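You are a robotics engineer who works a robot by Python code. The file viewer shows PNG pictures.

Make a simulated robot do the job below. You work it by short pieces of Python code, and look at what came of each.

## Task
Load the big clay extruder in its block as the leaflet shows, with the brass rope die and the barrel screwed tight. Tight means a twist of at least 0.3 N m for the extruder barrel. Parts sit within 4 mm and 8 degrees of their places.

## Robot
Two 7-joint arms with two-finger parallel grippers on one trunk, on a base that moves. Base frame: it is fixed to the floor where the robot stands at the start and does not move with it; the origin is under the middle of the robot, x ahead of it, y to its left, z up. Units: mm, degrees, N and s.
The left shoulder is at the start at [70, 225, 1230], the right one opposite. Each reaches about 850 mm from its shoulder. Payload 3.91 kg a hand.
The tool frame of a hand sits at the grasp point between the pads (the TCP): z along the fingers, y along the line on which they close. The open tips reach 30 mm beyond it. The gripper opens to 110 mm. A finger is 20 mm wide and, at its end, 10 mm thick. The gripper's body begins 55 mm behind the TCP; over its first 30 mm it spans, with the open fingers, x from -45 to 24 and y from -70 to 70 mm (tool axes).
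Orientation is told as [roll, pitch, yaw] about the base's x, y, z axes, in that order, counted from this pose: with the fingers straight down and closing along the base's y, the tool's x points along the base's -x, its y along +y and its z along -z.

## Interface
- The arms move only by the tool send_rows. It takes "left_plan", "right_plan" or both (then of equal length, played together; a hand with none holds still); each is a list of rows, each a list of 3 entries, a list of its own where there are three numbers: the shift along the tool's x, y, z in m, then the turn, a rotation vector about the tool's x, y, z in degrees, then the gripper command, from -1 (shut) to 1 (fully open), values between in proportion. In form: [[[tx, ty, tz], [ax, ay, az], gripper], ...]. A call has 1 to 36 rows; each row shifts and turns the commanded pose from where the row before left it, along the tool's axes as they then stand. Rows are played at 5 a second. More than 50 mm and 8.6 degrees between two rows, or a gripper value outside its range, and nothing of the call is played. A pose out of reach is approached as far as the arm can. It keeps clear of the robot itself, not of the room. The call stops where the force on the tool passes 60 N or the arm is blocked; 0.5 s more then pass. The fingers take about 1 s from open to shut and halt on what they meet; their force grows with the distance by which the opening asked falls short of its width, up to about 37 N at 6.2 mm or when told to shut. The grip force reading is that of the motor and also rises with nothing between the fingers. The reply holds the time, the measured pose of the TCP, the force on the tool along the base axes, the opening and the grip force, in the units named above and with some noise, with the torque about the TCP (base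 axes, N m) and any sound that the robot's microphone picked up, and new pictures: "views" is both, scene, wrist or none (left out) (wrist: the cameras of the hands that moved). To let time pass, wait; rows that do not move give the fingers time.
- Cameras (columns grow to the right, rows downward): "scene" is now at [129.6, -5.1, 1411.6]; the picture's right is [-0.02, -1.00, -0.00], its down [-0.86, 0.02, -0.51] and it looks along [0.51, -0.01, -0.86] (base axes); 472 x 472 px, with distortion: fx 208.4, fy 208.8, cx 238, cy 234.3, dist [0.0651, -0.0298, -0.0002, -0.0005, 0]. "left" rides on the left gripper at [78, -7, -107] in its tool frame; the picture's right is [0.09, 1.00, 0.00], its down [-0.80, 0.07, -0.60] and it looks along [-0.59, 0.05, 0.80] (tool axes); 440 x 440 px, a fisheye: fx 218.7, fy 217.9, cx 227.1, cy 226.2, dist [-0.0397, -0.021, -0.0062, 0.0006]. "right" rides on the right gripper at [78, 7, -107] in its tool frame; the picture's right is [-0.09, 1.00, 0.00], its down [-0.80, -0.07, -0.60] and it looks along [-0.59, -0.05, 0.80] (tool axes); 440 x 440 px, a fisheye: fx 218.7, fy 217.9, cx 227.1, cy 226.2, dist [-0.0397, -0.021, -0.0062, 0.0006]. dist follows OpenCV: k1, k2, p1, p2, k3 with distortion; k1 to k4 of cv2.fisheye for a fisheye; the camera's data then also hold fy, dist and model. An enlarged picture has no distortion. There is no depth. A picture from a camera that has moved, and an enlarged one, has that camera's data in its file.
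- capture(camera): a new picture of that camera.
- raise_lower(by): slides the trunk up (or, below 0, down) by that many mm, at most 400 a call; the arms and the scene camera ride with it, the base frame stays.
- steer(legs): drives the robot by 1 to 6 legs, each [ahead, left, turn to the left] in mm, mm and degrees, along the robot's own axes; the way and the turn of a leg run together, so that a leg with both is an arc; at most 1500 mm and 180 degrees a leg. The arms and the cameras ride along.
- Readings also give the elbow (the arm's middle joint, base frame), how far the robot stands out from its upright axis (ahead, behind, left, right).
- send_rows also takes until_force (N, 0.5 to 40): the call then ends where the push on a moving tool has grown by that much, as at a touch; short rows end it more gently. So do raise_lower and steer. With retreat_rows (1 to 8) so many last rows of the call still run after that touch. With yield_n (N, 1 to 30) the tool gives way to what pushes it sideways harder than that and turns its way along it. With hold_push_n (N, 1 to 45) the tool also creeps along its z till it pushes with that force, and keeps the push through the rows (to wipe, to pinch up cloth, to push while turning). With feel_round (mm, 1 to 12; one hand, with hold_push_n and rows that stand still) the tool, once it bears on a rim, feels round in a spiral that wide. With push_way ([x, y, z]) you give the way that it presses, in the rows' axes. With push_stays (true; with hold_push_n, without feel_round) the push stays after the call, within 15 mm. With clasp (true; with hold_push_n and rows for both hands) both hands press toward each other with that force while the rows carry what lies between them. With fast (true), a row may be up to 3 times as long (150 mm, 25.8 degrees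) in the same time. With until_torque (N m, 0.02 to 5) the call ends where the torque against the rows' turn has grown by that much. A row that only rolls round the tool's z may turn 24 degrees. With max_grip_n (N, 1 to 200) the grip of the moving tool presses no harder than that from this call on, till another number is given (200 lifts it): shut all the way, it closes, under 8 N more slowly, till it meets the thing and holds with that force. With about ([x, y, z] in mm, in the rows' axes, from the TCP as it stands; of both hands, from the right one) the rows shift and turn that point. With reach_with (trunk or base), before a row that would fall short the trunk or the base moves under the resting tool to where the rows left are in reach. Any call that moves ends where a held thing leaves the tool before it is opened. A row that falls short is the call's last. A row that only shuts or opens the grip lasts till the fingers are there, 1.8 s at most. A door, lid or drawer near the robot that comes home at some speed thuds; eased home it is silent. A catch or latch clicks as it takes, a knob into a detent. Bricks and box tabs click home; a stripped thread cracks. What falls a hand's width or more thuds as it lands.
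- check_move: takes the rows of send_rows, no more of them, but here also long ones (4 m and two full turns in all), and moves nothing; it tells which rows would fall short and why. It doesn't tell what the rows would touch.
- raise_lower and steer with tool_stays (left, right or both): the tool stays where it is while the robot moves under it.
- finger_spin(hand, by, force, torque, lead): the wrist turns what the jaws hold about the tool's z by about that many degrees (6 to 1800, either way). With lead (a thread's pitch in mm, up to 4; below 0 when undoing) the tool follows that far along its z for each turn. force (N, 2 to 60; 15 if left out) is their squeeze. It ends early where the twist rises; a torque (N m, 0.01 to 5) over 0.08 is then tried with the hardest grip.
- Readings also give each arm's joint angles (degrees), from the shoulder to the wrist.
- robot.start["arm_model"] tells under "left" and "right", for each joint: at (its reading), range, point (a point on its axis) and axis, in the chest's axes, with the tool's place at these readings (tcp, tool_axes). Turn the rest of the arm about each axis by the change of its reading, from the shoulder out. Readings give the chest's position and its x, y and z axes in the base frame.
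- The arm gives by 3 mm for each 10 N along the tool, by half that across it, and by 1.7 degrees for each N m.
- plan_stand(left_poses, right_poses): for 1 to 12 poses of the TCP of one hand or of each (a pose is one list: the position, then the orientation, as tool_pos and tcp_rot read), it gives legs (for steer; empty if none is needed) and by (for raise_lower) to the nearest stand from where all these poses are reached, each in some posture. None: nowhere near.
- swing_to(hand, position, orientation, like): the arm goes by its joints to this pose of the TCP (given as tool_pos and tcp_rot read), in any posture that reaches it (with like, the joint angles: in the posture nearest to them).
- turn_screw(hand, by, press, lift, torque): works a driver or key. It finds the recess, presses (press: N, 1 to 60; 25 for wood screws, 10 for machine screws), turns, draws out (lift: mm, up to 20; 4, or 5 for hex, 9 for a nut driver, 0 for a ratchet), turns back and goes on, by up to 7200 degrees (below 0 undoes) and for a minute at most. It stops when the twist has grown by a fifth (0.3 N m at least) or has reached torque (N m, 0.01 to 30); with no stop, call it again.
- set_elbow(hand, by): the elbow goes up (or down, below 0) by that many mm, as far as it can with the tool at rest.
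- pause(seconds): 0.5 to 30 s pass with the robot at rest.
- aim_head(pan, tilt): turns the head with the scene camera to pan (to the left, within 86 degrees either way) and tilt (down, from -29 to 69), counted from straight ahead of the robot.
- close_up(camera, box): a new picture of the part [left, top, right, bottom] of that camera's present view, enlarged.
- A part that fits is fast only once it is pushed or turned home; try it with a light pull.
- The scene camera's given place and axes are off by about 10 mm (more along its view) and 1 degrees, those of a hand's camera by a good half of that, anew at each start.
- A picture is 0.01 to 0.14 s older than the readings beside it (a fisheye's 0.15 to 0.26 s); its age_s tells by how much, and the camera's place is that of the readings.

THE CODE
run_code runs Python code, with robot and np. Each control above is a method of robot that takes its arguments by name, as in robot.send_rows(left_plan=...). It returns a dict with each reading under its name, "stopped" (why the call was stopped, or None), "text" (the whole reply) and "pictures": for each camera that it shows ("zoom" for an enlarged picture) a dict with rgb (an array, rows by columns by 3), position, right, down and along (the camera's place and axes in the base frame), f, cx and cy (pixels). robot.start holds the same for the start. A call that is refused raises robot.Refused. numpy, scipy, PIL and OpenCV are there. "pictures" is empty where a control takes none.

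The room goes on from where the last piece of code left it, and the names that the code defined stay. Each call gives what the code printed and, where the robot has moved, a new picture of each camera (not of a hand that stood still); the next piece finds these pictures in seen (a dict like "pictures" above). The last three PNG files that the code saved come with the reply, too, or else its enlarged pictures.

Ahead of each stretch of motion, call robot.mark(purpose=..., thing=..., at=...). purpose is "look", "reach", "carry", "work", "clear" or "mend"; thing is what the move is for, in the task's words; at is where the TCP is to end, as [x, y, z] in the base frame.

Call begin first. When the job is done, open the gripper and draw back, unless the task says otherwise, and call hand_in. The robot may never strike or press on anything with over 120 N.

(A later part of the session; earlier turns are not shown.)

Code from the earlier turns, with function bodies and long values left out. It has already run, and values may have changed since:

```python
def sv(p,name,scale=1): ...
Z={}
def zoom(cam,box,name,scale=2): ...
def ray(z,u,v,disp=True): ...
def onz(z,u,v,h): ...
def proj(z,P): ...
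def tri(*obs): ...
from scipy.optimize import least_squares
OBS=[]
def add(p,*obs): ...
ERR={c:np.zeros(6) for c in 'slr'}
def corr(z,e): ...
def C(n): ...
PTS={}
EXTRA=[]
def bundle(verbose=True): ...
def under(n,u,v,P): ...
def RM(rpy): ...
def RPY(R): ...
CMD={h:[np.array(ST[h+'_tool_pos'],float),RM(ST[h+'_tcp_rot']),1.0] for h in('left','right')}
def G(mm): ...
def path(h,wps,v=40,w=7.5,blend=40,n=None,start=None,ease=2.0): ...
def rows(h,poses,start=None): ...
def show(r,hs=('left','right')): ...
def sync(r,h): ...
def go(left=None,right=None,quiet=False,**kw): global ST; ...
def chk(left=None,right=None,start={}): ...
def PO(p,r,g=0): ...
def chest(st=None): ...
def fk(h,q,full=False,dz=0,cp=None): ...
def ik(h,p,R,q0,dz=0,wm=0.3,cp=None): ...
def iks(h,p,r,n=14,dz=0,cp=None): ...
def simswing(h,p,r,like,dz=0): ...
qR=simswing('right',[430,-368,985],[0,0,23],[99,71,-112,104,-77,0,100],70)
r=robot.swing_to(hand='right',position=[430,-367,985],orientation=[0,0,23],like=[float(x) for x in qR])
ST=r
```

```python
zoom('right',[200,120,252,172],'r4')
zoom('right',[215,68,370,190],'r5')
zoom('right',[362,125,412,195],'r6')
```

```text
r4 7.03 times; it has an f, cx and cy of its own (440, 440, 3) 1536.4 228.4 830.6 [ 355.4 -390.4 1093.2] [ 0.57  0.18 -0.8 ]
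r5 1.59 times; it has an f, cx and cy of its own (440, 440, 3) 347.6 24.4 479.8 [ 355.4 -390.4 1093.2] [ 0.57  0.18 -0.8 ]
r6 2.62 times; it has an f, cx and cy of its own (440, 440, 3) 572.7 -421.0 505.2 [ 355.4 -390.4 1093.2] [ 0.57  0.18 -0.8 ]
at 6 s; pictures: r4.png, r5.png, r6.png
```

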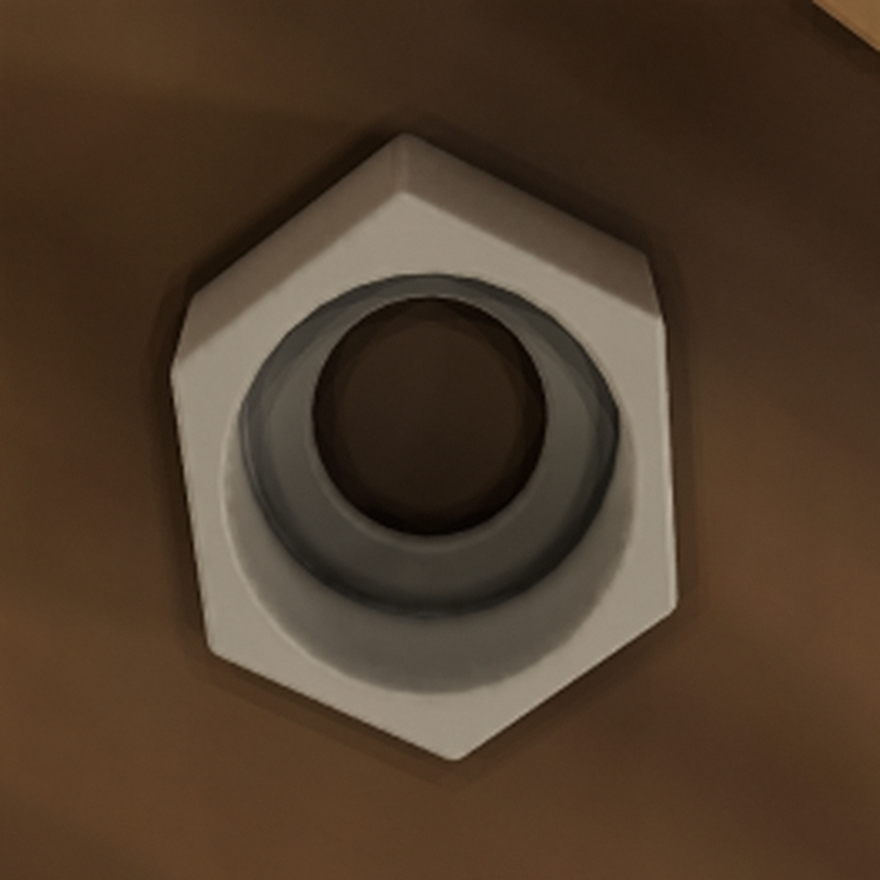

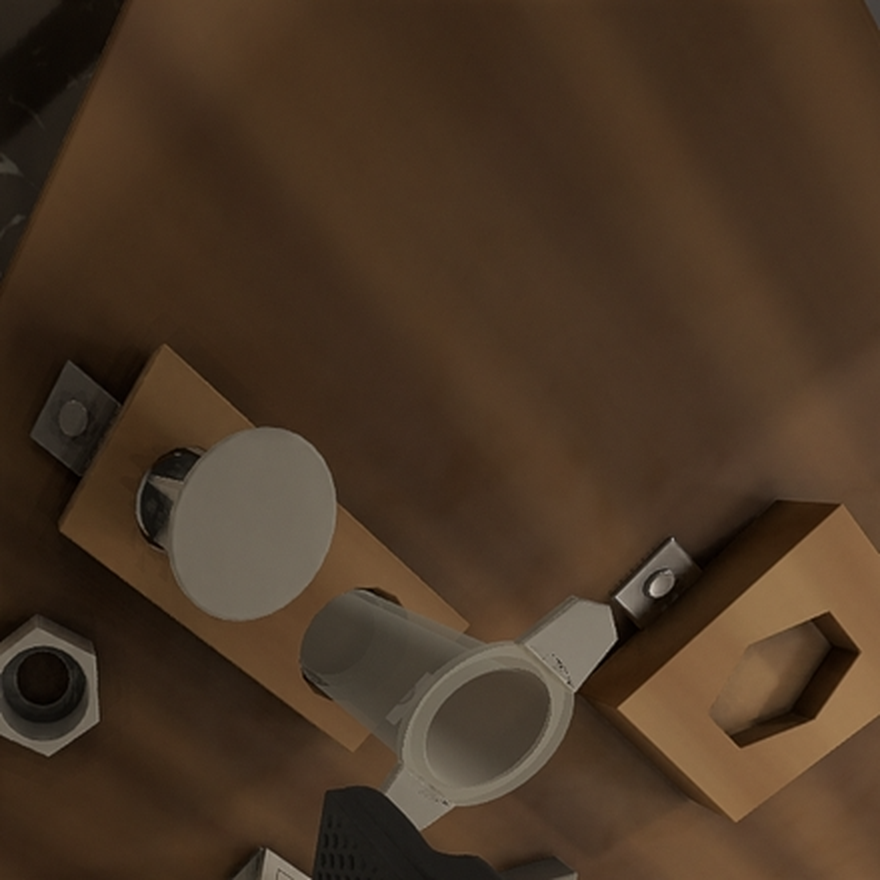

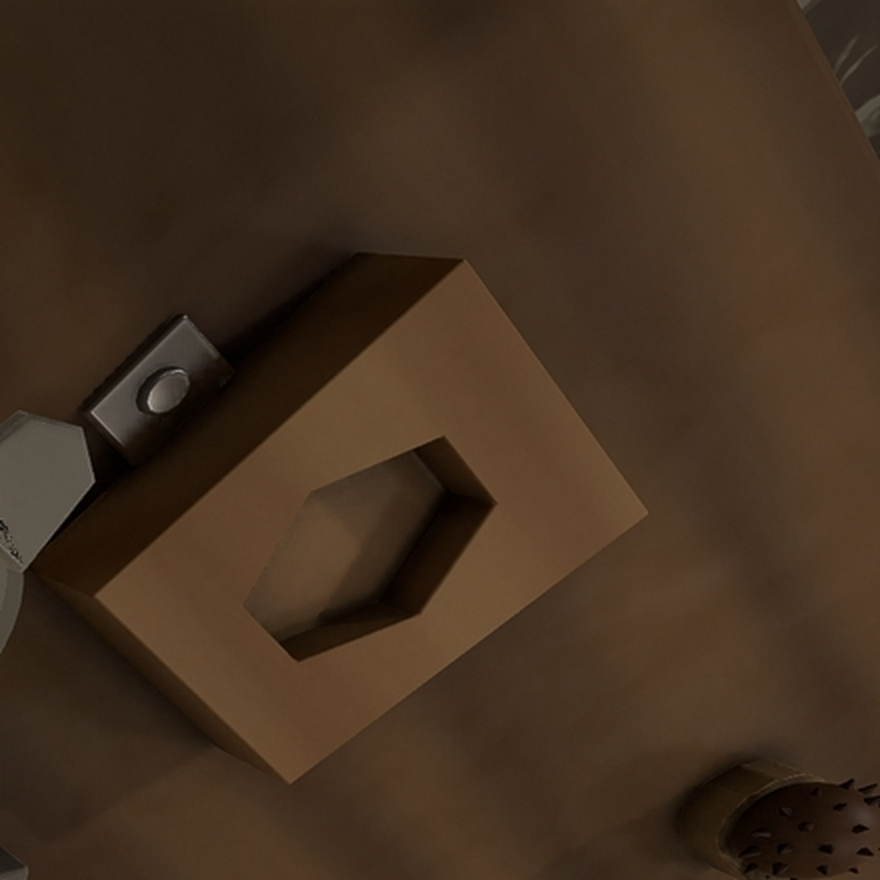

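```python
for p,u,v in [('nNR',402,190),('nNL',665,322),('nL',678,607),('nFL',456,763),('nFR',209,654),('nR',171,375)]: add(p,('r4',u,v))
for p,u,v in [('bNR',466,260),('bNL',649,513),('bFL',290,783),('bFR',96,597),('hNR',445,436),('hNL',497,503),('hL',418,615),('hFL',298,661),('hFR',243,605),('hR',311,493),('tabNR',185,316),('tabFR',86,412)]: add(p,('r6',u,v))
for p,u,v in [('sNR',165,344),('sFR',60,527),('sFL',354,750),('sNL',469,625),('rod',254,523),('barrel',486,724)]: add(p,('r5',u,v))
bundle()
def hexfit(P):
    P=np.array(P); c=P.mean(0); d=P-c; a=np.arctan2(d[:,1],d[:,0]); ang=np.degrees(np.angle(np.exp(6j*a).mean()))/6
    return c.round(1),'AF',round(np.hypot(d[:,0],d[:,1]).mean()*np.sqrt(3),1),'corner ang',round(ang,1)
NN=['nNR','nNL','nL','nFL','nFR','nR'];HH=['hNR','hNL','hL','hFL','hFR','hR']
print(hexfit([PTS[n] for n in NN]),hexfit([PTS[n] for n in HH]))
print(hexfit([onz(C('r4'),o[2],o[3],PTS['nL'][2]) for o in OBS if o[1]=='r4']))
zoom('right',[200,190,310,275],'r7')
zoom('right',[105,180,165,240],'r8')
zoom('right',[295,165,355,225],'r9')
```

```text
cost 56.29009084332304 {'s': array([  6.94,   0.48, -11.78,   0.82,   0.55,   0.43]), 'l': array([ 1.14,  0.11,  0.91, -0.08,  0.39,  0.53]), 'r': array([4.95, 1.92, 7.41, 0.32, 0.41, 0.58])}
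[('nNL', 'l2', array([-6.,  3.])), ('nFR', 'l2', array([ 4.8, -1.4])), ('nNR', 'r3', array([ 8.8, -0.2])), ('nNR', 'r4', array([-8. ,  1.7])), ('nNL', 'r4', array([6.8, 0.5])), ('nFR', 'r4', array([-1.3, -4.3])), ('nR', 'r4', array([ 0.4, -4.4])), ('bFL', 's1', array([-4.4, -2.5])), ('rod', 's2', array([5.2, 2.1]))]
bFL [392.  -60.1 815.8]
bFR [ 368.4 -146.3  815.7]
bNL [315.4 -39.8 815.8]
bNR [ 292.2 -125.5  815.8]
barrel [ 378.6 -258.8  912. ]
die [545.4 216.9 800.9]
diehole [546.7 217.3 792.1]
f1 [467.8 314.3 831.9]
f2 [490.5 282.  831.5]
f3 [573.6 354.6 832.6]
f4 [571.4 314.6 832.6]
hFL [366.1 -86.7 815.7]
hFR [ 359.5 -111.2  815.9]
hL [348.5 -69.1 815.9]
hNL [324.3 -75.  815.9]
hNR [317.6 -99.3 816. ]
hR [ 335.4 -117.3  815.9]
leaf1R [586.3 196.6 797. ]
lfA [609.8 264.4 806.2]
lfB [642.3 255.1 865.3]
lfC [663.3 329.4 863.1]
lfD [628.4 337.  806.7]
nFL [ 452.6 -351.   814.7]
nFR [ 449.2 -375.2  815.2]
nL [ 433.2 -336.6  814.9]
nNL [ 411.4 -345.1  814.6]
nNR [ 408.7 -370.3  814.8]
nR [ 427.5 -384.1  815. ]
pist [551.4 437.3 810.3]
rod [ 357.5 -335.7  912.3]
sFL [ 413.5 -237.   819.3]
sFR [ 376.6 -371.2  819.6]
sNL [ 360.5 -223.   819.3]
sNR [ 324.  -356.6  819.5]
star [512.9 373.4 801.5]
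stem [487.9 238.7 846.2]
stud [552.3 437.8 819.7]
tabFR [ 335.9 -160.1  792.6]
tabNR [ 313.5 -154.   792.7]
(array([ 430.4, -360.4,  814.9]), 'AF', np.float64(41.6), 'corner ang', np.float64(22.8)) (array([341.9, -93.1, 815.9]), 'AF', np.float64(43.4), 'corner ang', np.float64(14.5))
(array([ 430.5, -360.4,  814.9]), 'AF', np.float64(41.5), 'corner ang', np.float64(22.9))
r7 3.75 times; it has an f, cx and cy of its own (440, 440, 3) 820.7 103.9 193.5 [ 355.4 -390.4 1093.2] [ 0.57  0.18 -0.8 ]
r8 5.64 times; it has an f, cx and cy of its own (440, 440, 3) 1232.5 801.7 327.4 [ 355.4 -390.4 1093.2] [ 0.57  0.18 -0.8 ]
r9 5.27 times; it has an f, cx and cy of its own (440, 440, 3) 1152.4 -371.6 418.0 [ 355.4 -390.4 1093.2] [ 0.57  0.18 -0.8 ]
at 6 s; pictures: r7.png, r8.png, r9.png
```

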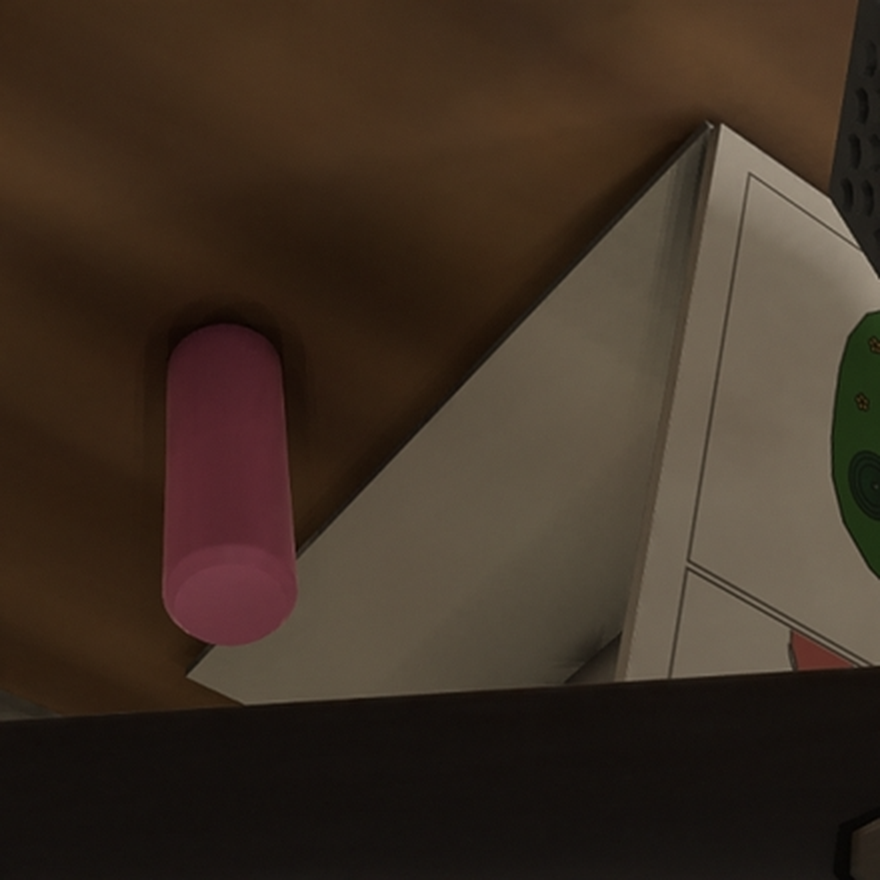

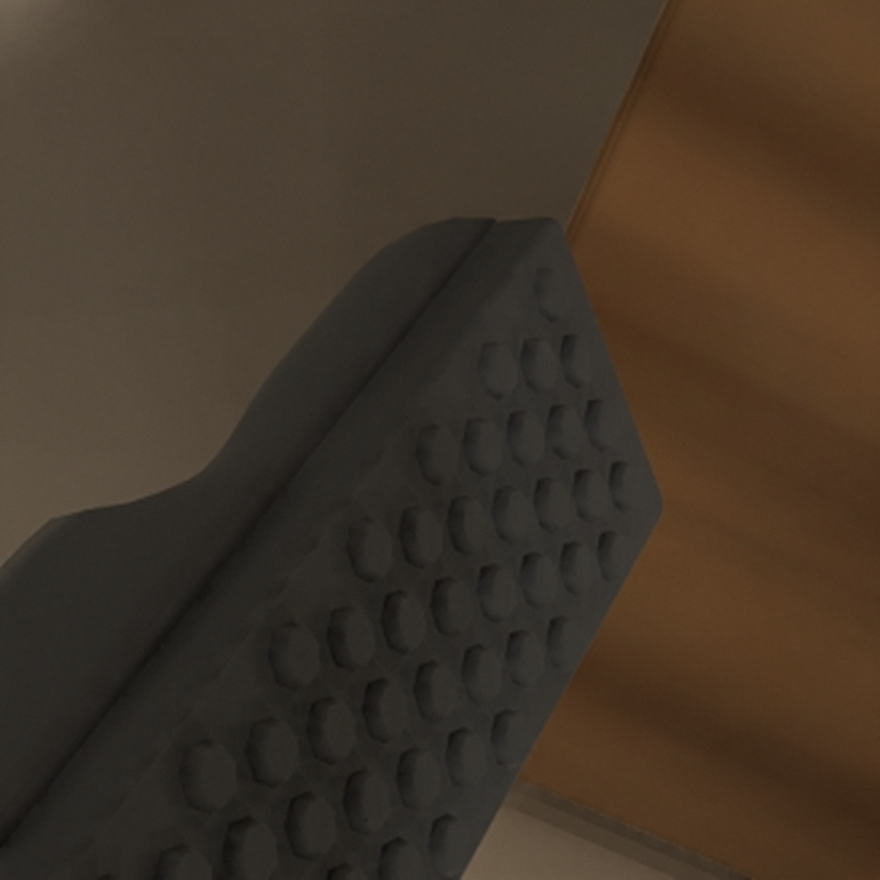

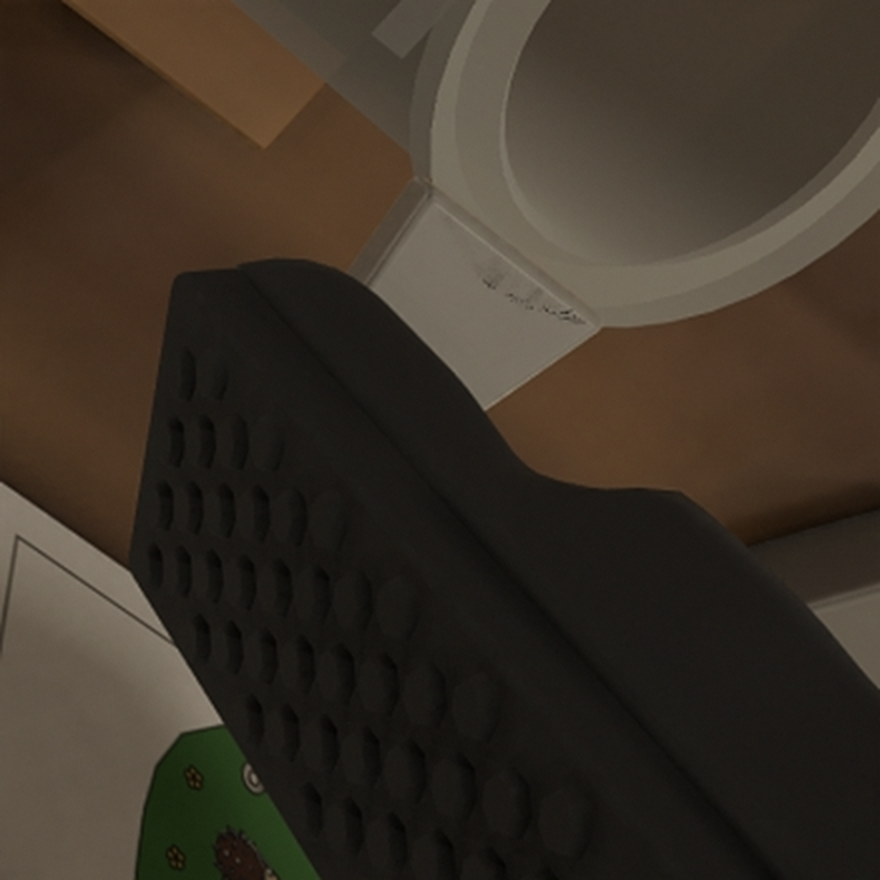

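```python
def camtool(z,st,h):
    R=RM(st[h+'_tcp_rot']); p=np.array(st[h+'_tool_pos'])
    return R.T@(z['position']-p), R.T@np.stack([z['right'],z['down'],z['along']],1)
print(camtool(Z['r8'],ST,'right')); print(camtool(Z['r2'],robot.start,'right')); print(camtool(Z['l1'],robot.start,'left'))
MOUNT={'r':camtool(Z['r2'],robot.start,'right'),'l':camtool(Z['l1'],robot.start,'left')}
def intool(n,e=None):
    z=dict(Z[n]); p,B=MOUNT[n[0]]; z['position']=p; z['right'],z['down'],z['along']=B.T
    return corr(z,ERR[n[0]] if e is None else e)
def ony(z,u,v,y):
    o,d=ray(z,u,v); return o+d*(y-o[1])/d[1]
for e in (np.zeros(6),None):
    print([ony(intool(n,e),u,v,y).round(1) for n,u,v,y in [('r8',556,216,-55),('r8',664,510,-55),('r9',175,273,55),('r9',129,566,55)]])
zoom('left',[105,170,165,230],'l4')
zoom('left',[290,182,350,242],'l5')
```

```text
(array([  77.13,    7.42, -108.24]), array([[-0.09, -0.8 , -0.59],
       [ 1.  , -0.07, -0.05],
       [ 0.  , -0.6 ,  0.8 ]]))
(array([  79.79,    6.89, -106.55]), array([[-0.09, -0.8 , -0.59],
       [ 1.  , -0.07, -0.05],
       [ 0.  , -0.6 ,  0.8 ]]))
(array([  76.69,   -6.1 , -105.97]), array([[ 0.09, -0.8 , -0.59],
       [ 1.  ,  0.07,  0.05],
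       [-0.  , -0.59,  0.8 ]]))
[array([ 24.6, -55. ,  14.7]), array([  5.7, -55. ,  14.5]), array([22.1, 55. , 20. ]), array([ 2.6, 55. , 20. ])]
[array([ 13.9, -55. ,  32. ]), array([ -6.6, -55. ,  31.6]), array([22.8, 55. ,  9.9]), array([ 5.4, 55. , 10.1])]
l4 5.51 times; it has an f, cx and cy of its own (440, 440, 3) 1206.0 793.1 391.3 [ 425.   -34.1 1277.1] [ 0.59  0.05 -0.8 ]
l5 5.63 times; it has an f, cx and cy of its own (440, 440, 3) 1230.3 -366.2 314.3 [ 425.   -34.1 1277.1] [ 0.59  0.05 -0.8 ]
at 6 s; pictures: l4.png, l5.png
```

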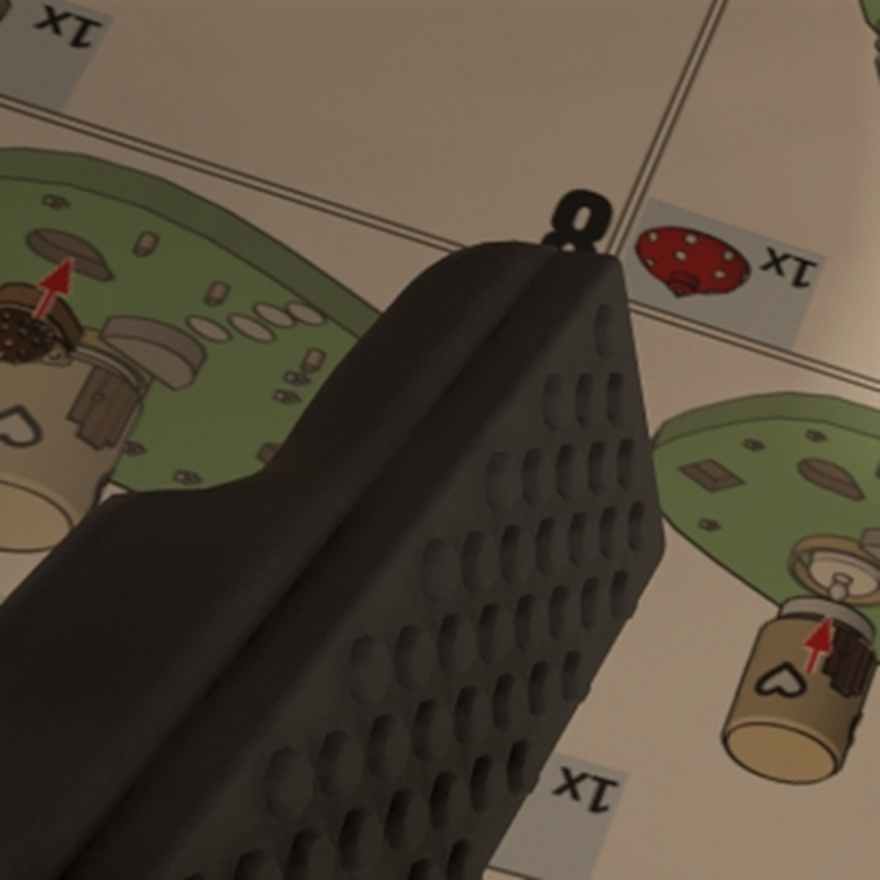

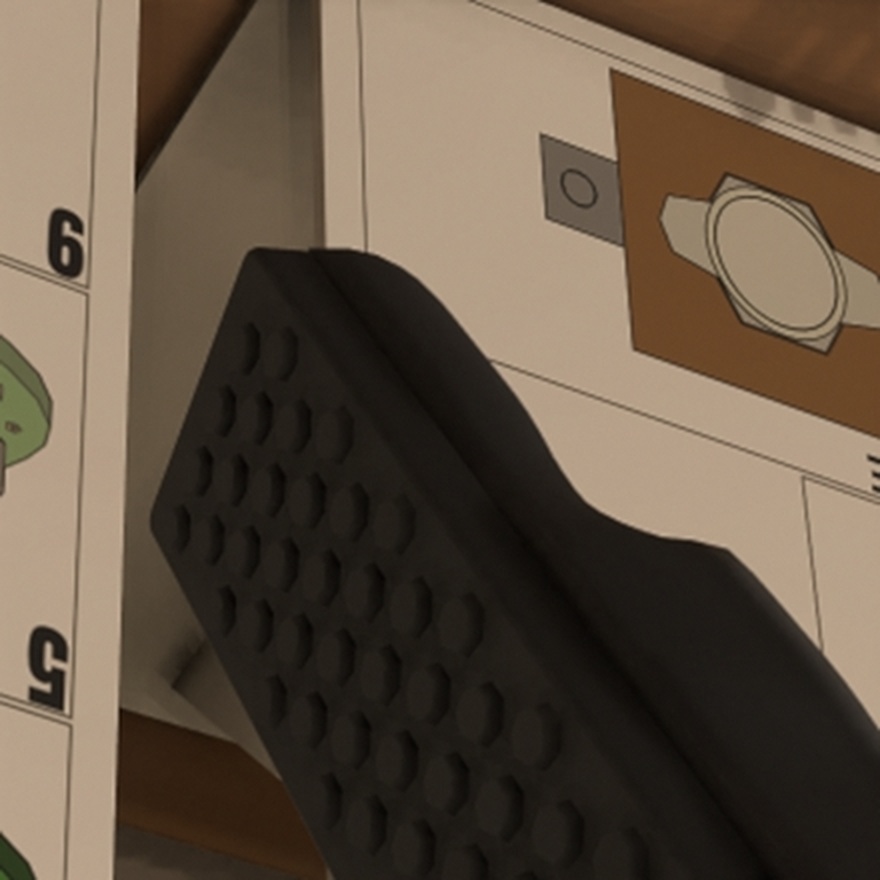

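```python
MOUNT={'r':(np.array([78,7,-107.]),MOUNT['r'][1]),'l':(np.array([78,-7,-107.]),MOUNT['l'][1])}
for e in (np.zeros(6),):
    print([ony(intool(n,e),u,v,y).round(1) for n,u,v,y in [('r8',556,216,-55),('r8',664,510,-55),('r9',175,273,55),('r9',129,566,55)]])
    print([ony(intool(n,e),u,v,y).round(1) for n,u,v,y in [('l4',620,256,-55),('l4',665,548,-55),('l5',250,248,55),('l5',149,523,55)]])
ST1=ST
zoom('scene',[198,105,280,187],'s8')
zoom('scene',[325,180,435,275],'s9')
zoom('scene',[236,222,356,312],'s10')
```

```text
[array([ 22.7, -55. ,  14.5]), array([  3.8, -55. ,  14.2]), array([20.5, 55. , 19.2]), array([ 1. , 55. , 19.2])]
[array([ 18. , -55. ,  16.9]), array([ -0.6, -55. ,  16.6]), array([16.9, 55. , 19.5]), array([-2.2, 55. , 19.6])]
s8 5.79 times; it has an f, cx and cy of its own (472, 472, 3) 1207.3 230.1 738.0 [ 130.6   -4.7 1481. ] [ 0.51 -0.01 -0.86]
s9 4.50 times; it has an f, cx and cy of its own (472, 472, 3) 937.1 -386.2 266.0 [ 130.6   -4.7 1481. ] [ 0.51 -0.01 -0.86]
s10 4.00 times; it has an f, cx and cy of its own (472, 472, 3) 833.3 8.0 106.8 [ 130.6   -4.7 1481. ] [ 0.51 -0.01 -0.86]
at 6 s; pictures: s8.png, s9.png, s10.png
```

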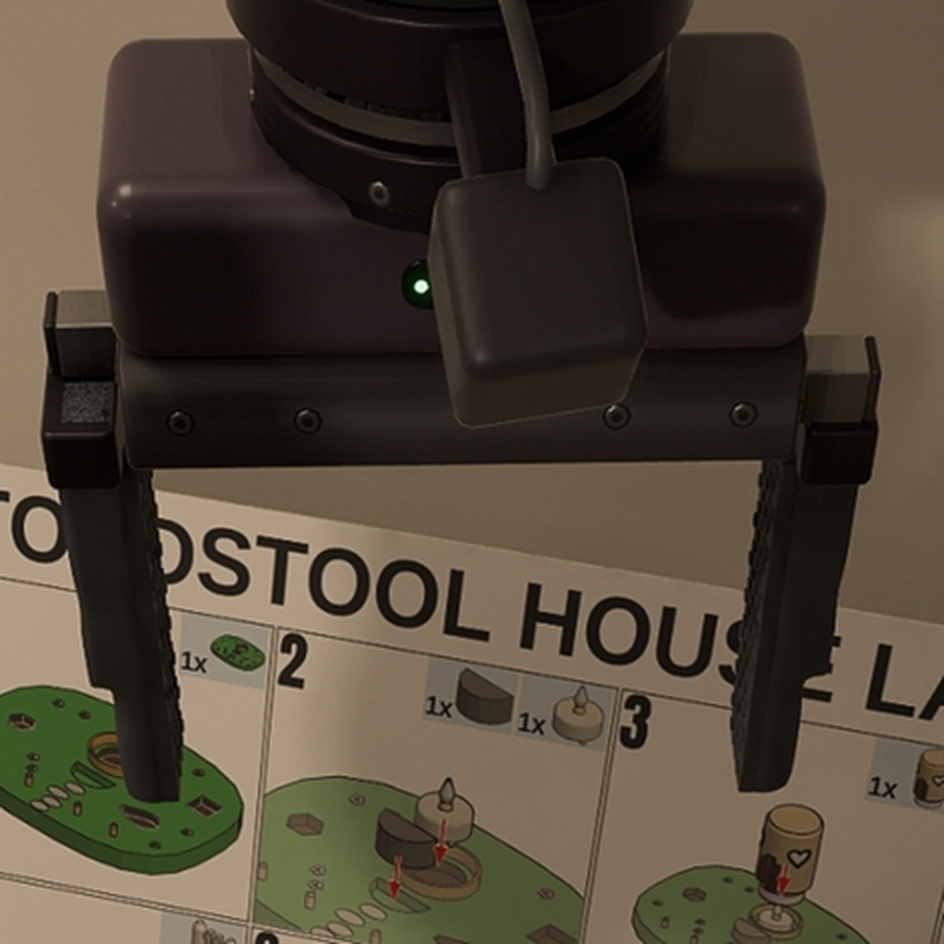

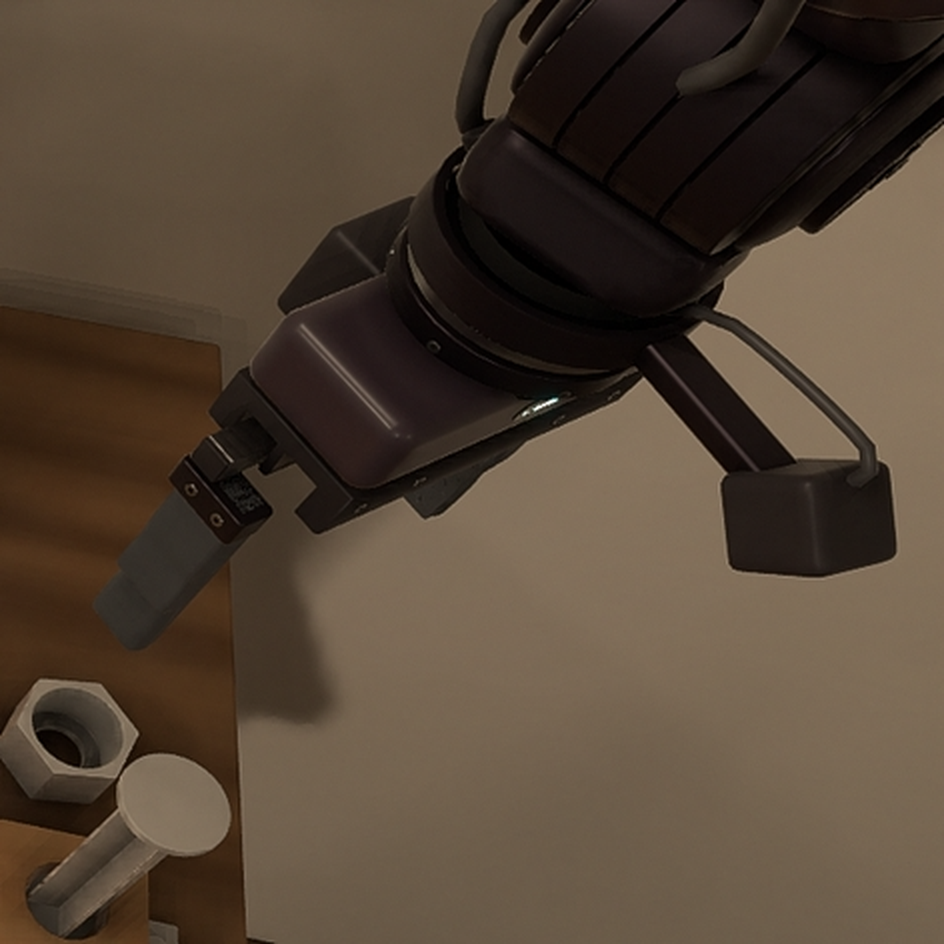

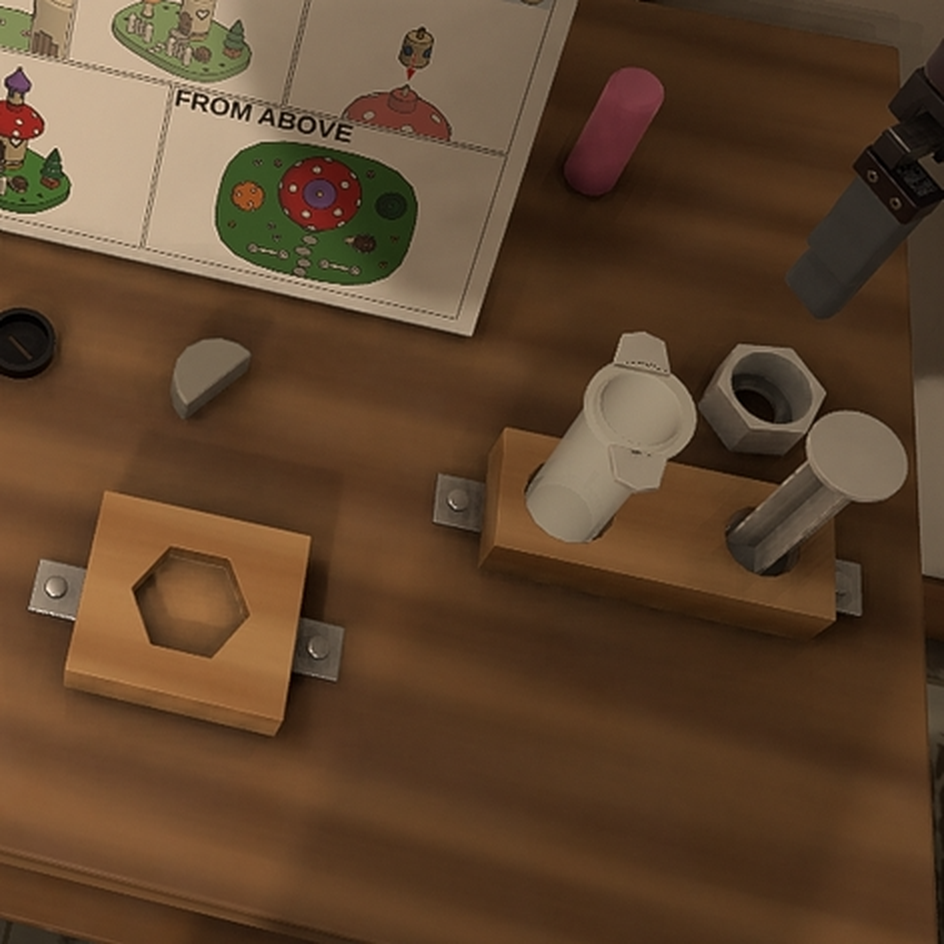

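```python
def totool(z,h,st):
    R=RM(st[h+'_tcp_rot']); p=np.array(st[h+'_tool_pos']); z=dict(z)
    z['position']=R.T@(z['position']-p)
    for k in('right','down','along'): z[k]=R.T@z[k]
    return z
zt=totool(C('s9'),'right',ST1)
for nm,u,v,y in [('tip a',93,605,60),('tip b',135,650,60),('step a',118,570,67),('mount a',168,480,70),('mount b',227,545,70),('rail a',208,412,60),('rail b',318,533,60)]:
    print(nm,ony(zt,u,v,y).round(1))
zt=totool(C('s8'),'left',ST1)
def pair(z,a,b,w):
    o,d1=ray(z,*a);_,d2=ray(z,*b)
    # equal z
    s=w/abs(d1[1]/d1[2]-d2[1]/d2[2]); return (o+d1/d1[2]*s).round(1),(o+d2/d2[2]*s).round(1)
print(pair(zt,(180,801),(738,790),110))
print(pair(zt,(48,484),(872,478),140))
print(pair(intool('r8',np.zeros(6)),(556,216),(556,216),1) if 0 else '')
```

```text
tip a [-8.6 60.  35.3]
tip b [11.3 60.  32.8]
step a [-6.7 67.   4.4]
mount a [-10.9  70.  -43.8]
mount b [ 14.3  70.  -44.8]
rail a [-18.2  60.  -63. ]
rail b [ 27.1  60.  -63.7]
(array([17.9, 57.8, 18.7]), array([ 18.3, -52.2,  18.7]))
(array([ 20.8,  72.9, -55.4]), array([ 23.6, -67.1, -55.4]))
at 6 s; pictures: none, as the robot has not moved
```

```python
r=go(right=path('right',[([431,-363,872],[0,0,23],G(58))],v=35))
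ST2=r
zoom('right',[165,130,290,255],'r10')
```

```text
t 7.5 stopped None
right pos [430.5, -362.6, 869.3] rot [0.1, 0.0, 22.7] F [-0.8, -0.8, -0.6] T [-0.02, -0.02, 0.0] open 58.0 gf 0.0 q [90.5, 63.4, -122.6, 97.0, -57.7, -3.6, 99.7] | cmd [ 431. -363.  872.] [ 0.  0. 23.]
right joints allow a turn about the tool's z of: [70.0, -280.0]
r10 3.14 times; it has an f, cx and cy of its own (440, 440, 3) 686.7 218.5 342.6 [ 356.9 -386.9  975.9] [ 0.57  0.18 -0.8 ]
at 7 s; pictures: scene, right, r10.png
```

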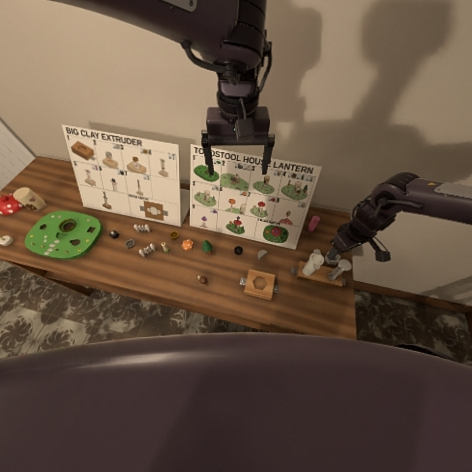

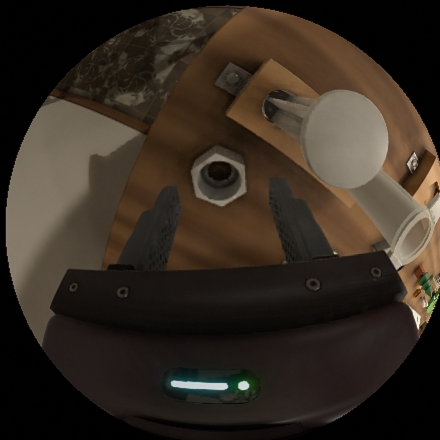

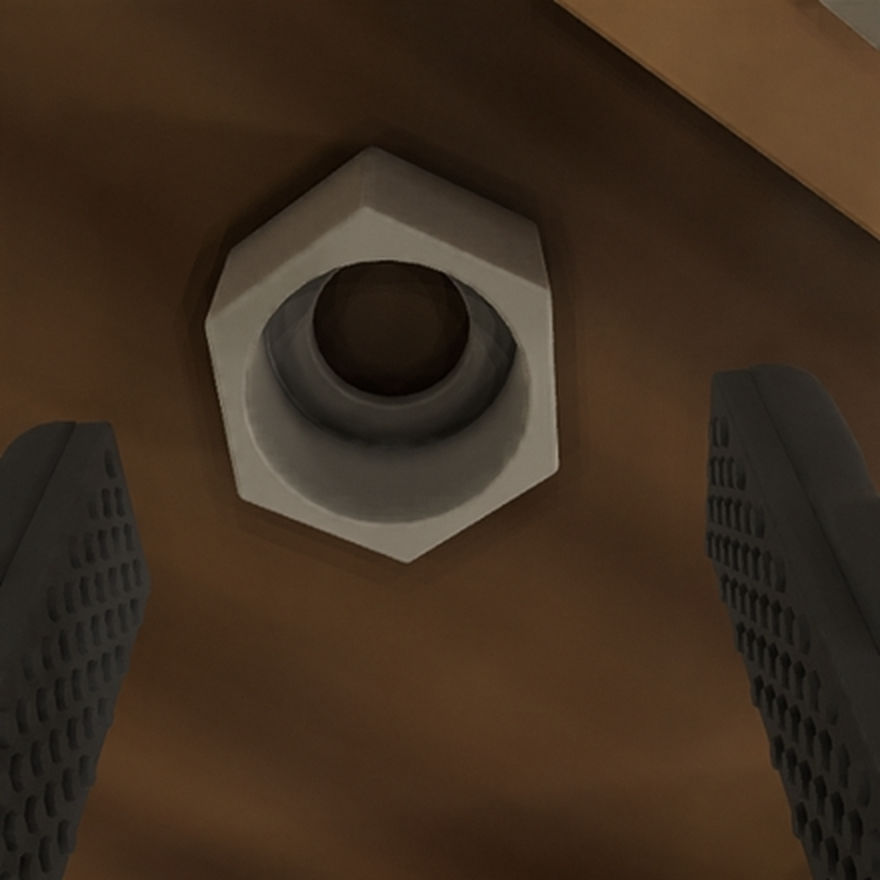

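```python
e0=np.zeros(6)
def sep(n1,a,n2,b):
    o,d1=ray(intool(n1,e0),*a);_,d2=ray(intool(n2,e0),*b); return d1/d1[2],d2/d2[2]
for (A,B,Cc,D) in [((556,216),(175,273),(111,422),(714,373)),((664,510),(129,566),(151,590),(707,555))]:
    a,b=sep('r8',A,'r9',B); c,d=sep('r10',Cc,'r10',D)
    s=(110.3-58.0)/((b[1]-a[1])-(d[1]-c[1])); o=MOUNT['r'][0]
    print(s,[ (o+s*k).round(1) for k in (a,b,c,d)])
r=robot.capture(camera='right'); print(r.keys(), r['text']); print(r['pictures']['right']['position'])
for i in range(3): print(robot.capture(camera='right')['pictures']['right']['position'])
```

```text
125.9816170650949 [array([ 20.7, -57.3,  19. ]), array([20.6, 54.9, 19. ]), array([ 20.5, -30.9,  19. ]), array([20.5, 29. , 19. ])]
125.9569483662194 [array([  0.9, -57.4,  19. ]), array([ 1.2, 54.9, 19. ]), array([  0.5, -31.1,  19. ]), array([-0.3, 28.9, 19. ])]
dict_keys(['stopped', 'text', 'taken', 'pictures']) taken
[ 356.9 -386.9  975.9]
[ 356.9 -386.9  975.9]
[ 356.9 -386.9  975.9]
[ 356.9 -386.9  975.9]
at 7 s; pictures: none, as the robot has not moved
```

```python
for p,u,v in [('nNR',367,205),('nNL',552,289),('nL',560,468),('nFL',408,563),('nFR',240,498),('nR',205,322)]: add(p,('r10',u,v))
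for p,u,v in [('bFL',105,491),('bFR',310,536),('bNR',284,719),('bNL',67,670),('hFL',172,545),('hFR',230,558),('hR',250,614),('hNR',211,657),('hNL',150,644),('hL',131,587),('sFL',505,428),('sNL',496,547),('sNR',836,618),('barrel',642,409),('rod',857,455)]: add(p,('s10',u,v))
add('clay',('s4',620,304),('r7',231,603),('s10',636,90))
add('leaf2R',('s5',690,796),('r7',722,124),('s10',472,335))
TOOLOBS=[]  # (zoom, u,v, x, y)
def tips(n,op,pts):
    for u,v,sx,sy in pts: TOOLOBS.append((n,u,v,10*sx,sy*(op/2+0.95)))
tips('r8',110.3,[(556,216,1,-1),(664,510,-1,-1)]);tips('r9',110.3,[(175,273,1,1),(129,566,-1,1)])
tips('r10',58,[(111,422,1,-1),(151,590,-1,-1),(714,373,1,1),(707,555,-1,1)])
tips('l4',110,[(620,256,1,-1),(665,548,-1,-1)]);tips('l5',110,[(250,248,1,1),(149,523,-1,1)])
VN={}
def vkey(n): return (n[0],)+tuple(np.round(Z[n]['position'],1))
def C(n): return corr(corr(Z[n],VN.get(vkey(n),np.zeros(6))),ERR[n[0]])
ZT=[30.]
def bundle(verbose=True,only=None):
    names=sorted({o[0] for o in OBS}); idx={n:i for i,n in enumerate(names)}
    zs=sorted({o[1] for o in OBS}); vks=sorted({vkey(n) for n in zs}); vi={k:i for i,k in enumerate(vks)}
    x0=[ERR[c] for c in 'slr']+[np.array(ZT)]+[VN.get(k,np.zeros(6)) for k in vks]
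    for n in names: x0.append(PTS[n] if n in PTS else tri(*[o[1:] for o in OBS if o[0]==n])[0])
    x0=np.concatenate(x0); nv=19+6*len(vks)
    grp={zn:[o for o in OBS if o[1]==zn] for zn in zs}
    def f(x,det=False):
        E={c:x[6*i:6*i+6] for i,c in enumerate('slr')}; V=x[19:nv].reshape(-1,6); P=x[nv:].reshape(-1,3)
        res=[[(x[18]-30)/2.0],(V/np.array([.7,.7,.7,.1,.1,.1])).ravel()]
        for c in 'slr': res.append(E[c]/((1 if c=='s' else 0.6)*np.array([7,7,16,.7,.7,.7])))
        D=[]
        for zn in zs:
            zc=corr(corr(Z[zn],V[vi[vkey(zn)]]),E[zn[0]]); oo=grp[zn]
            d=proj(zc,P[[idx[o[0]] for o in oo]])-np.array([o[2:] for o in oo])
            res.append((d/max(1.5,zc['f']*zc.get('scale',1)*0.0012)).ravel())
            if det: D+=[(o[0],zn,np.round(dd,1)) for o,dd in zip(oo,d)]
        for n,u,v,tx,ty in TOOLOBS:
            zc=intool(n,E[n[0]]); d=proj(zc,[tx,ty,x[18]])[0]-[u,v]; res.append(d/max(1.5,zc['f']*zc.get('scale',1)*0.0015))
            if det: D.append(('tip',n,d.round(1)))
        PP={n:P[idx[n]] for n in names}
        for ex in EXTRA: res.append(np.atleast_1d(ex(PP)))
        return D if det else np.concatenate(res)
    s=least_squares(f,x0,loss='soft_l1',f_scale=2,max_nfev=25)
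    for i,c in enumerate('slr'): ERR[c]=s.x[6*i:6*i+6]
    ZT[0]=s.x[18]
    for k in vks: VN[k]=s.x[19+6*vi[k]:25+6*vi[k]]
    for n in names: PTS[n]=s.x[nv+3*idx[n]:nv+3+3*idx[n]]
    if verbose:
        print('cost',s.cost,ERR,'zt',ZT)
        for k in vks: print(k,VN[k])
        print([d for d in f(s.x,True) if np.abs(d[2]).max()>5])
        for n in (only or names): print(n,PTS[n].round(1))
bundle(only=['barrel','rod','clay','die','diehole','pist','stud','leaf2R','tabNR','sNR'])
print(hexfit([PTS[n] for n in NN]),hexfit([PTS[n] for n in HH]))
print(hexfit([onz(C('r10'),o[2],o[3],PTS['nL'][2]) for o in OBS if o[1]=='r10']))
print(np.linalg.norm(PTS['bFL']-PTS['bFR']),np.linalg.norm(PTS['bFL']-PTS['bNL']),np.linalg.norm(PTS['sFL']-PTS['sFR']))
print('nut bottom',under('r10',371,146,PTS['nNR']))
```

```text
cost 205.91225678706124 {'s': array([  9.39,  -3.42, -11.2 ,   0.53,   0.32,   0.15]), 'l': array([-2.12,  4.51,  6.7 ,  0.48,  0.67,  0.32]), 'r': array([ 0.14,  7.25, 10.42,  0.74,  0.68,  0.28])} zt [np.float64(23.928024662597608)]
('l', np.float64(426.4), np.float64(-33.9), np.float64(1208.2)) [ 1.33 -0.08 -2.11  0.06  0.11  0.06]
('r', np.float64(273.4), np.float64(-495.9), np.float64(1139.8)) [ 0.79 -0.26  0.01 -0.02  0.    0.14]
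('r', np.float64(355.4), np.float64(-390.4), np.float64(1093.2)) [ 0.78 -0.87 -0.23  0.14  0.06  0.09]
('r', np.float64(356.9), np.float64(-386.9), np.float64(975.9)) [ 3.36 -1.51 -1.44  0.07  0.09  0.01]
('s', np.float64(129.6), np.float64(-5.1), np.float64(1411.6)) [ 0.11 -0.24  0.21 -0.    0.02  0.04]
('s', np.float64(130.6), np.float64(-4.7), np.float64(1481.0)) [ 0.16 -0.06 -0.17  0.01 -0.01 -0.04]
[('nNL', 'l2', array([-7.7,  3.9])), ('nNR', 'r3', array([11.1, -0.6])), ('clay', 's10', array([-23.2,  -5.7])), ('leaf2R', 's10', array([-20.2,   3.7])), ('clay', 's4', array([-66.5,  -0.4])), ('leaf2R', 's5', array([-16.7,   6.8])), ('tip', 'r8', array([1.5, 9.8])), ('tip', 'r9', array([-2.4,  6. ])), ('tip', 'r10', array([ 0.2, -7.3])), ('tip', 'l4', array([2.3, 9.5])), ('tip', 'l5', array([-1.5, -6.4]))]
barrel [ 382.4 -260.2  910.7]
rod [ 361.6 -337.6  910.6]
clay [ 577.2 -309.9  847.6]
die [545.  217.  800.6]
diehole [546.2 217.5 791.8]
pist [549.9 437.6 810.2]
stud [550.9 438.1 819.5]
leaf2R [ 479.  -232.9  779.7]
tabNR [ 315.1 -155.3  791.9]
sNR [ 327.1 -358.9  817.6]
(array([ 434.3, -362.1,  812.4]), 'AF', np.float64(41.6), 'corner ang', np.float64(23.1)) (array([343.5, -94.1, 814.9]), 'AF', np.float64(43.6), 'corner ang', np.float64(14.8))
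(array([ 434.3, -362.1,  812.4]), 'AF', np.float64(41.5), 'corner ang', np.float64(23.1))
89.5619711813869 79.68610156067153 140.0293037585318
nut bottom [ 412.32 -371.51  787.51]
at 7 s; pictures: none, as the robot has not moved
```

```python
print(ray(Z['r4'],402,190)[1]*1000,ray(Z['r5'],37,626)[1]*1000)
print(ray(Z['r7'],749,173)[1]*1000,ray(Z['r9'],17,536)[1]*1000)
for n,u,v in [('s4',620,304),('r7',231,603),('s10',636,90)]: print(n,onz(C(n),u,v,860))
for n,u,v in [('s5',690,796),('r7',722,124),('s10',472,335)]: print(n,onz(C(n),u,v,791))
for zz in (808,812,816):
  for n in('r4','r10'): print(n,hexfit([onz(Z[n],o[2],o[3],zz) for o in OBS if o[1]==n and o[0] in NN]))
# camera pose from the stand corners and nut, per view
print({k:Z['r10'][k] for k in('position','right','down','along')}); print({k:Z['r4'][k] for k in('position','right','down','along')})
for n in ('r10','r4','r2'): print(np.array(Z[n]['right']).round(4).tolist(),np.array(Z[n]['down']).round(4).tolist())
print(ST1['robot x, y, heading'],ST2['robot x, y, heading'],ST1['chest position'],ST2['chest position'],ST2['chest axes'])
for st in(robot.start,ST1,ST2):
    c,A=chest(st); 
    P,Q=fk('right',st['right_joint angles'],cp=c); print(P,RPY(Q),st['right_tool_pos'],st['right_tcp_rot'])
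```

```text
[ 184.03   42.45 -982.  ] [ 182.7    42.33 -982.26]
[ 343.86  436.7  -831.29] [ 344.01  436.94 -831.1 ]
s4 [ 567.09 -315.51  860.  ]
r7 [ 566.8  -313.08  860.  ]
s10 [ 565.07 -314.32  860.  ]
s5 [ 477.13 -239.89  791.  ]
r7 [ 474.31 -237.84  791.  ]
s10 [ 475.06 -239.22  791.  ]
r4 (array([ 432. , -368.3,  808. ]), 'AF', np.float64(43.4), 'corner ang', np.float64(23.2))
r10 (array([ 433. , -369.2,  808. ]), 'AF', np.float64(44.1), 'corner ang', np.float64(23.1))
r4 (array([ 430.9, -368.6,  812. ]), 'AF', np.float64(42.8), 'corner ang', np.float64(23.2))
r10 (array([ 431.2, -369.6,  812. ]), 'AF', np.float64(43.0), 'corner ang', np.float64(23.1))
r4 (array([ 429.9, -368.9,  816. ]), 'AF', np.float64(42.2), 'corner ang', np.float64(23.2))
r10 (array([ 429.4, -370.1,  816. ]), 'AF', np.float64(42.0), 'corner ang', np.float64(23.1))
{'position': array([ 356.9, -386.9,  975.9]), 'right': array([-0.3 ,  0.95,  0.  ]), 'down': array([0.76, 0.24, 0.6 ]), 'along': array([ 0.57,  0.18, -0.8 ])}
{'position': array([ 355.4, -390.4, 1093.2]), 'right': array([-0.31,  0.95,  0.  ]), 'down': array([0.77, 0.25, 0.59]), 'along': array([ 0.57,  0.18, -0.8 ])}
[-0.3039, 0.9527, 0.0009] [0.7641, 0.2431, 0.5975]
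[-0.3053, 0.9522, 0.0005] [0.7661, 0.2453, 0.5939]
[0.0875, 0.9962, 0.0007] [0.8012, -0.0708, 0.5942]
[-1.9, -0.3, -0.3] [-1.9, -0.3, -0.3] [4.6, -3.4, 1298.5] [5.6, -2.5, 1298.6] [[1.0, 0.0, -0.004], [0.0, 1.0, 0.0019], [0.004, -0.0019, 1.0]]
[ 349.27 -499.61 1035.17] [-0.09 -0.06 -0.07] [353.0, -502.6, 1033.1] [0.1, 0.1, 0.0]
[ 426.   -365.75  986.4 ] [-0.11  0.05 22.86] [429.1, -367.2, 984.8] [0.2, 0.1, 22.7]
[ 429.31 -360.18  872.46] [-0.07 -0.29 22.81] [430.5, -362.6, 869.3] [0.1, 0.0, 22.7]
at 7 s; pictures: none, as the robot has not moved
```

```python
zoom('right',[208,52,300,144],'r11')
zoom('right',[295,85,390,190],'r12')
zoom('scene',[290,205,370,290],'s11')
```

```text
r11 2.54 times; it has an f, cx and cy of its own (440, 440, 3) 554.8 115.2 661.8 [ 356.9 -386.9  975.9] [ 0.57  0.18 -0.8 ]
r12 1.87 times; it has an f, cx and cy of its own (440, 440, 3) 409.9 -133.6 505.0 [ 356.9 -386.9  975.9] [ 0.57  0.18 -0.8 ]
s11 5.60 times; it has an f, cx and cy of its own (472, 472, 3) 1166.4 -270.5 162.9 [ 130.8   -4.5 1480.2] [ 0.5  -0.01 -0.86]
at 7 s; pictures: r11.png, r12.png, s11.png
```

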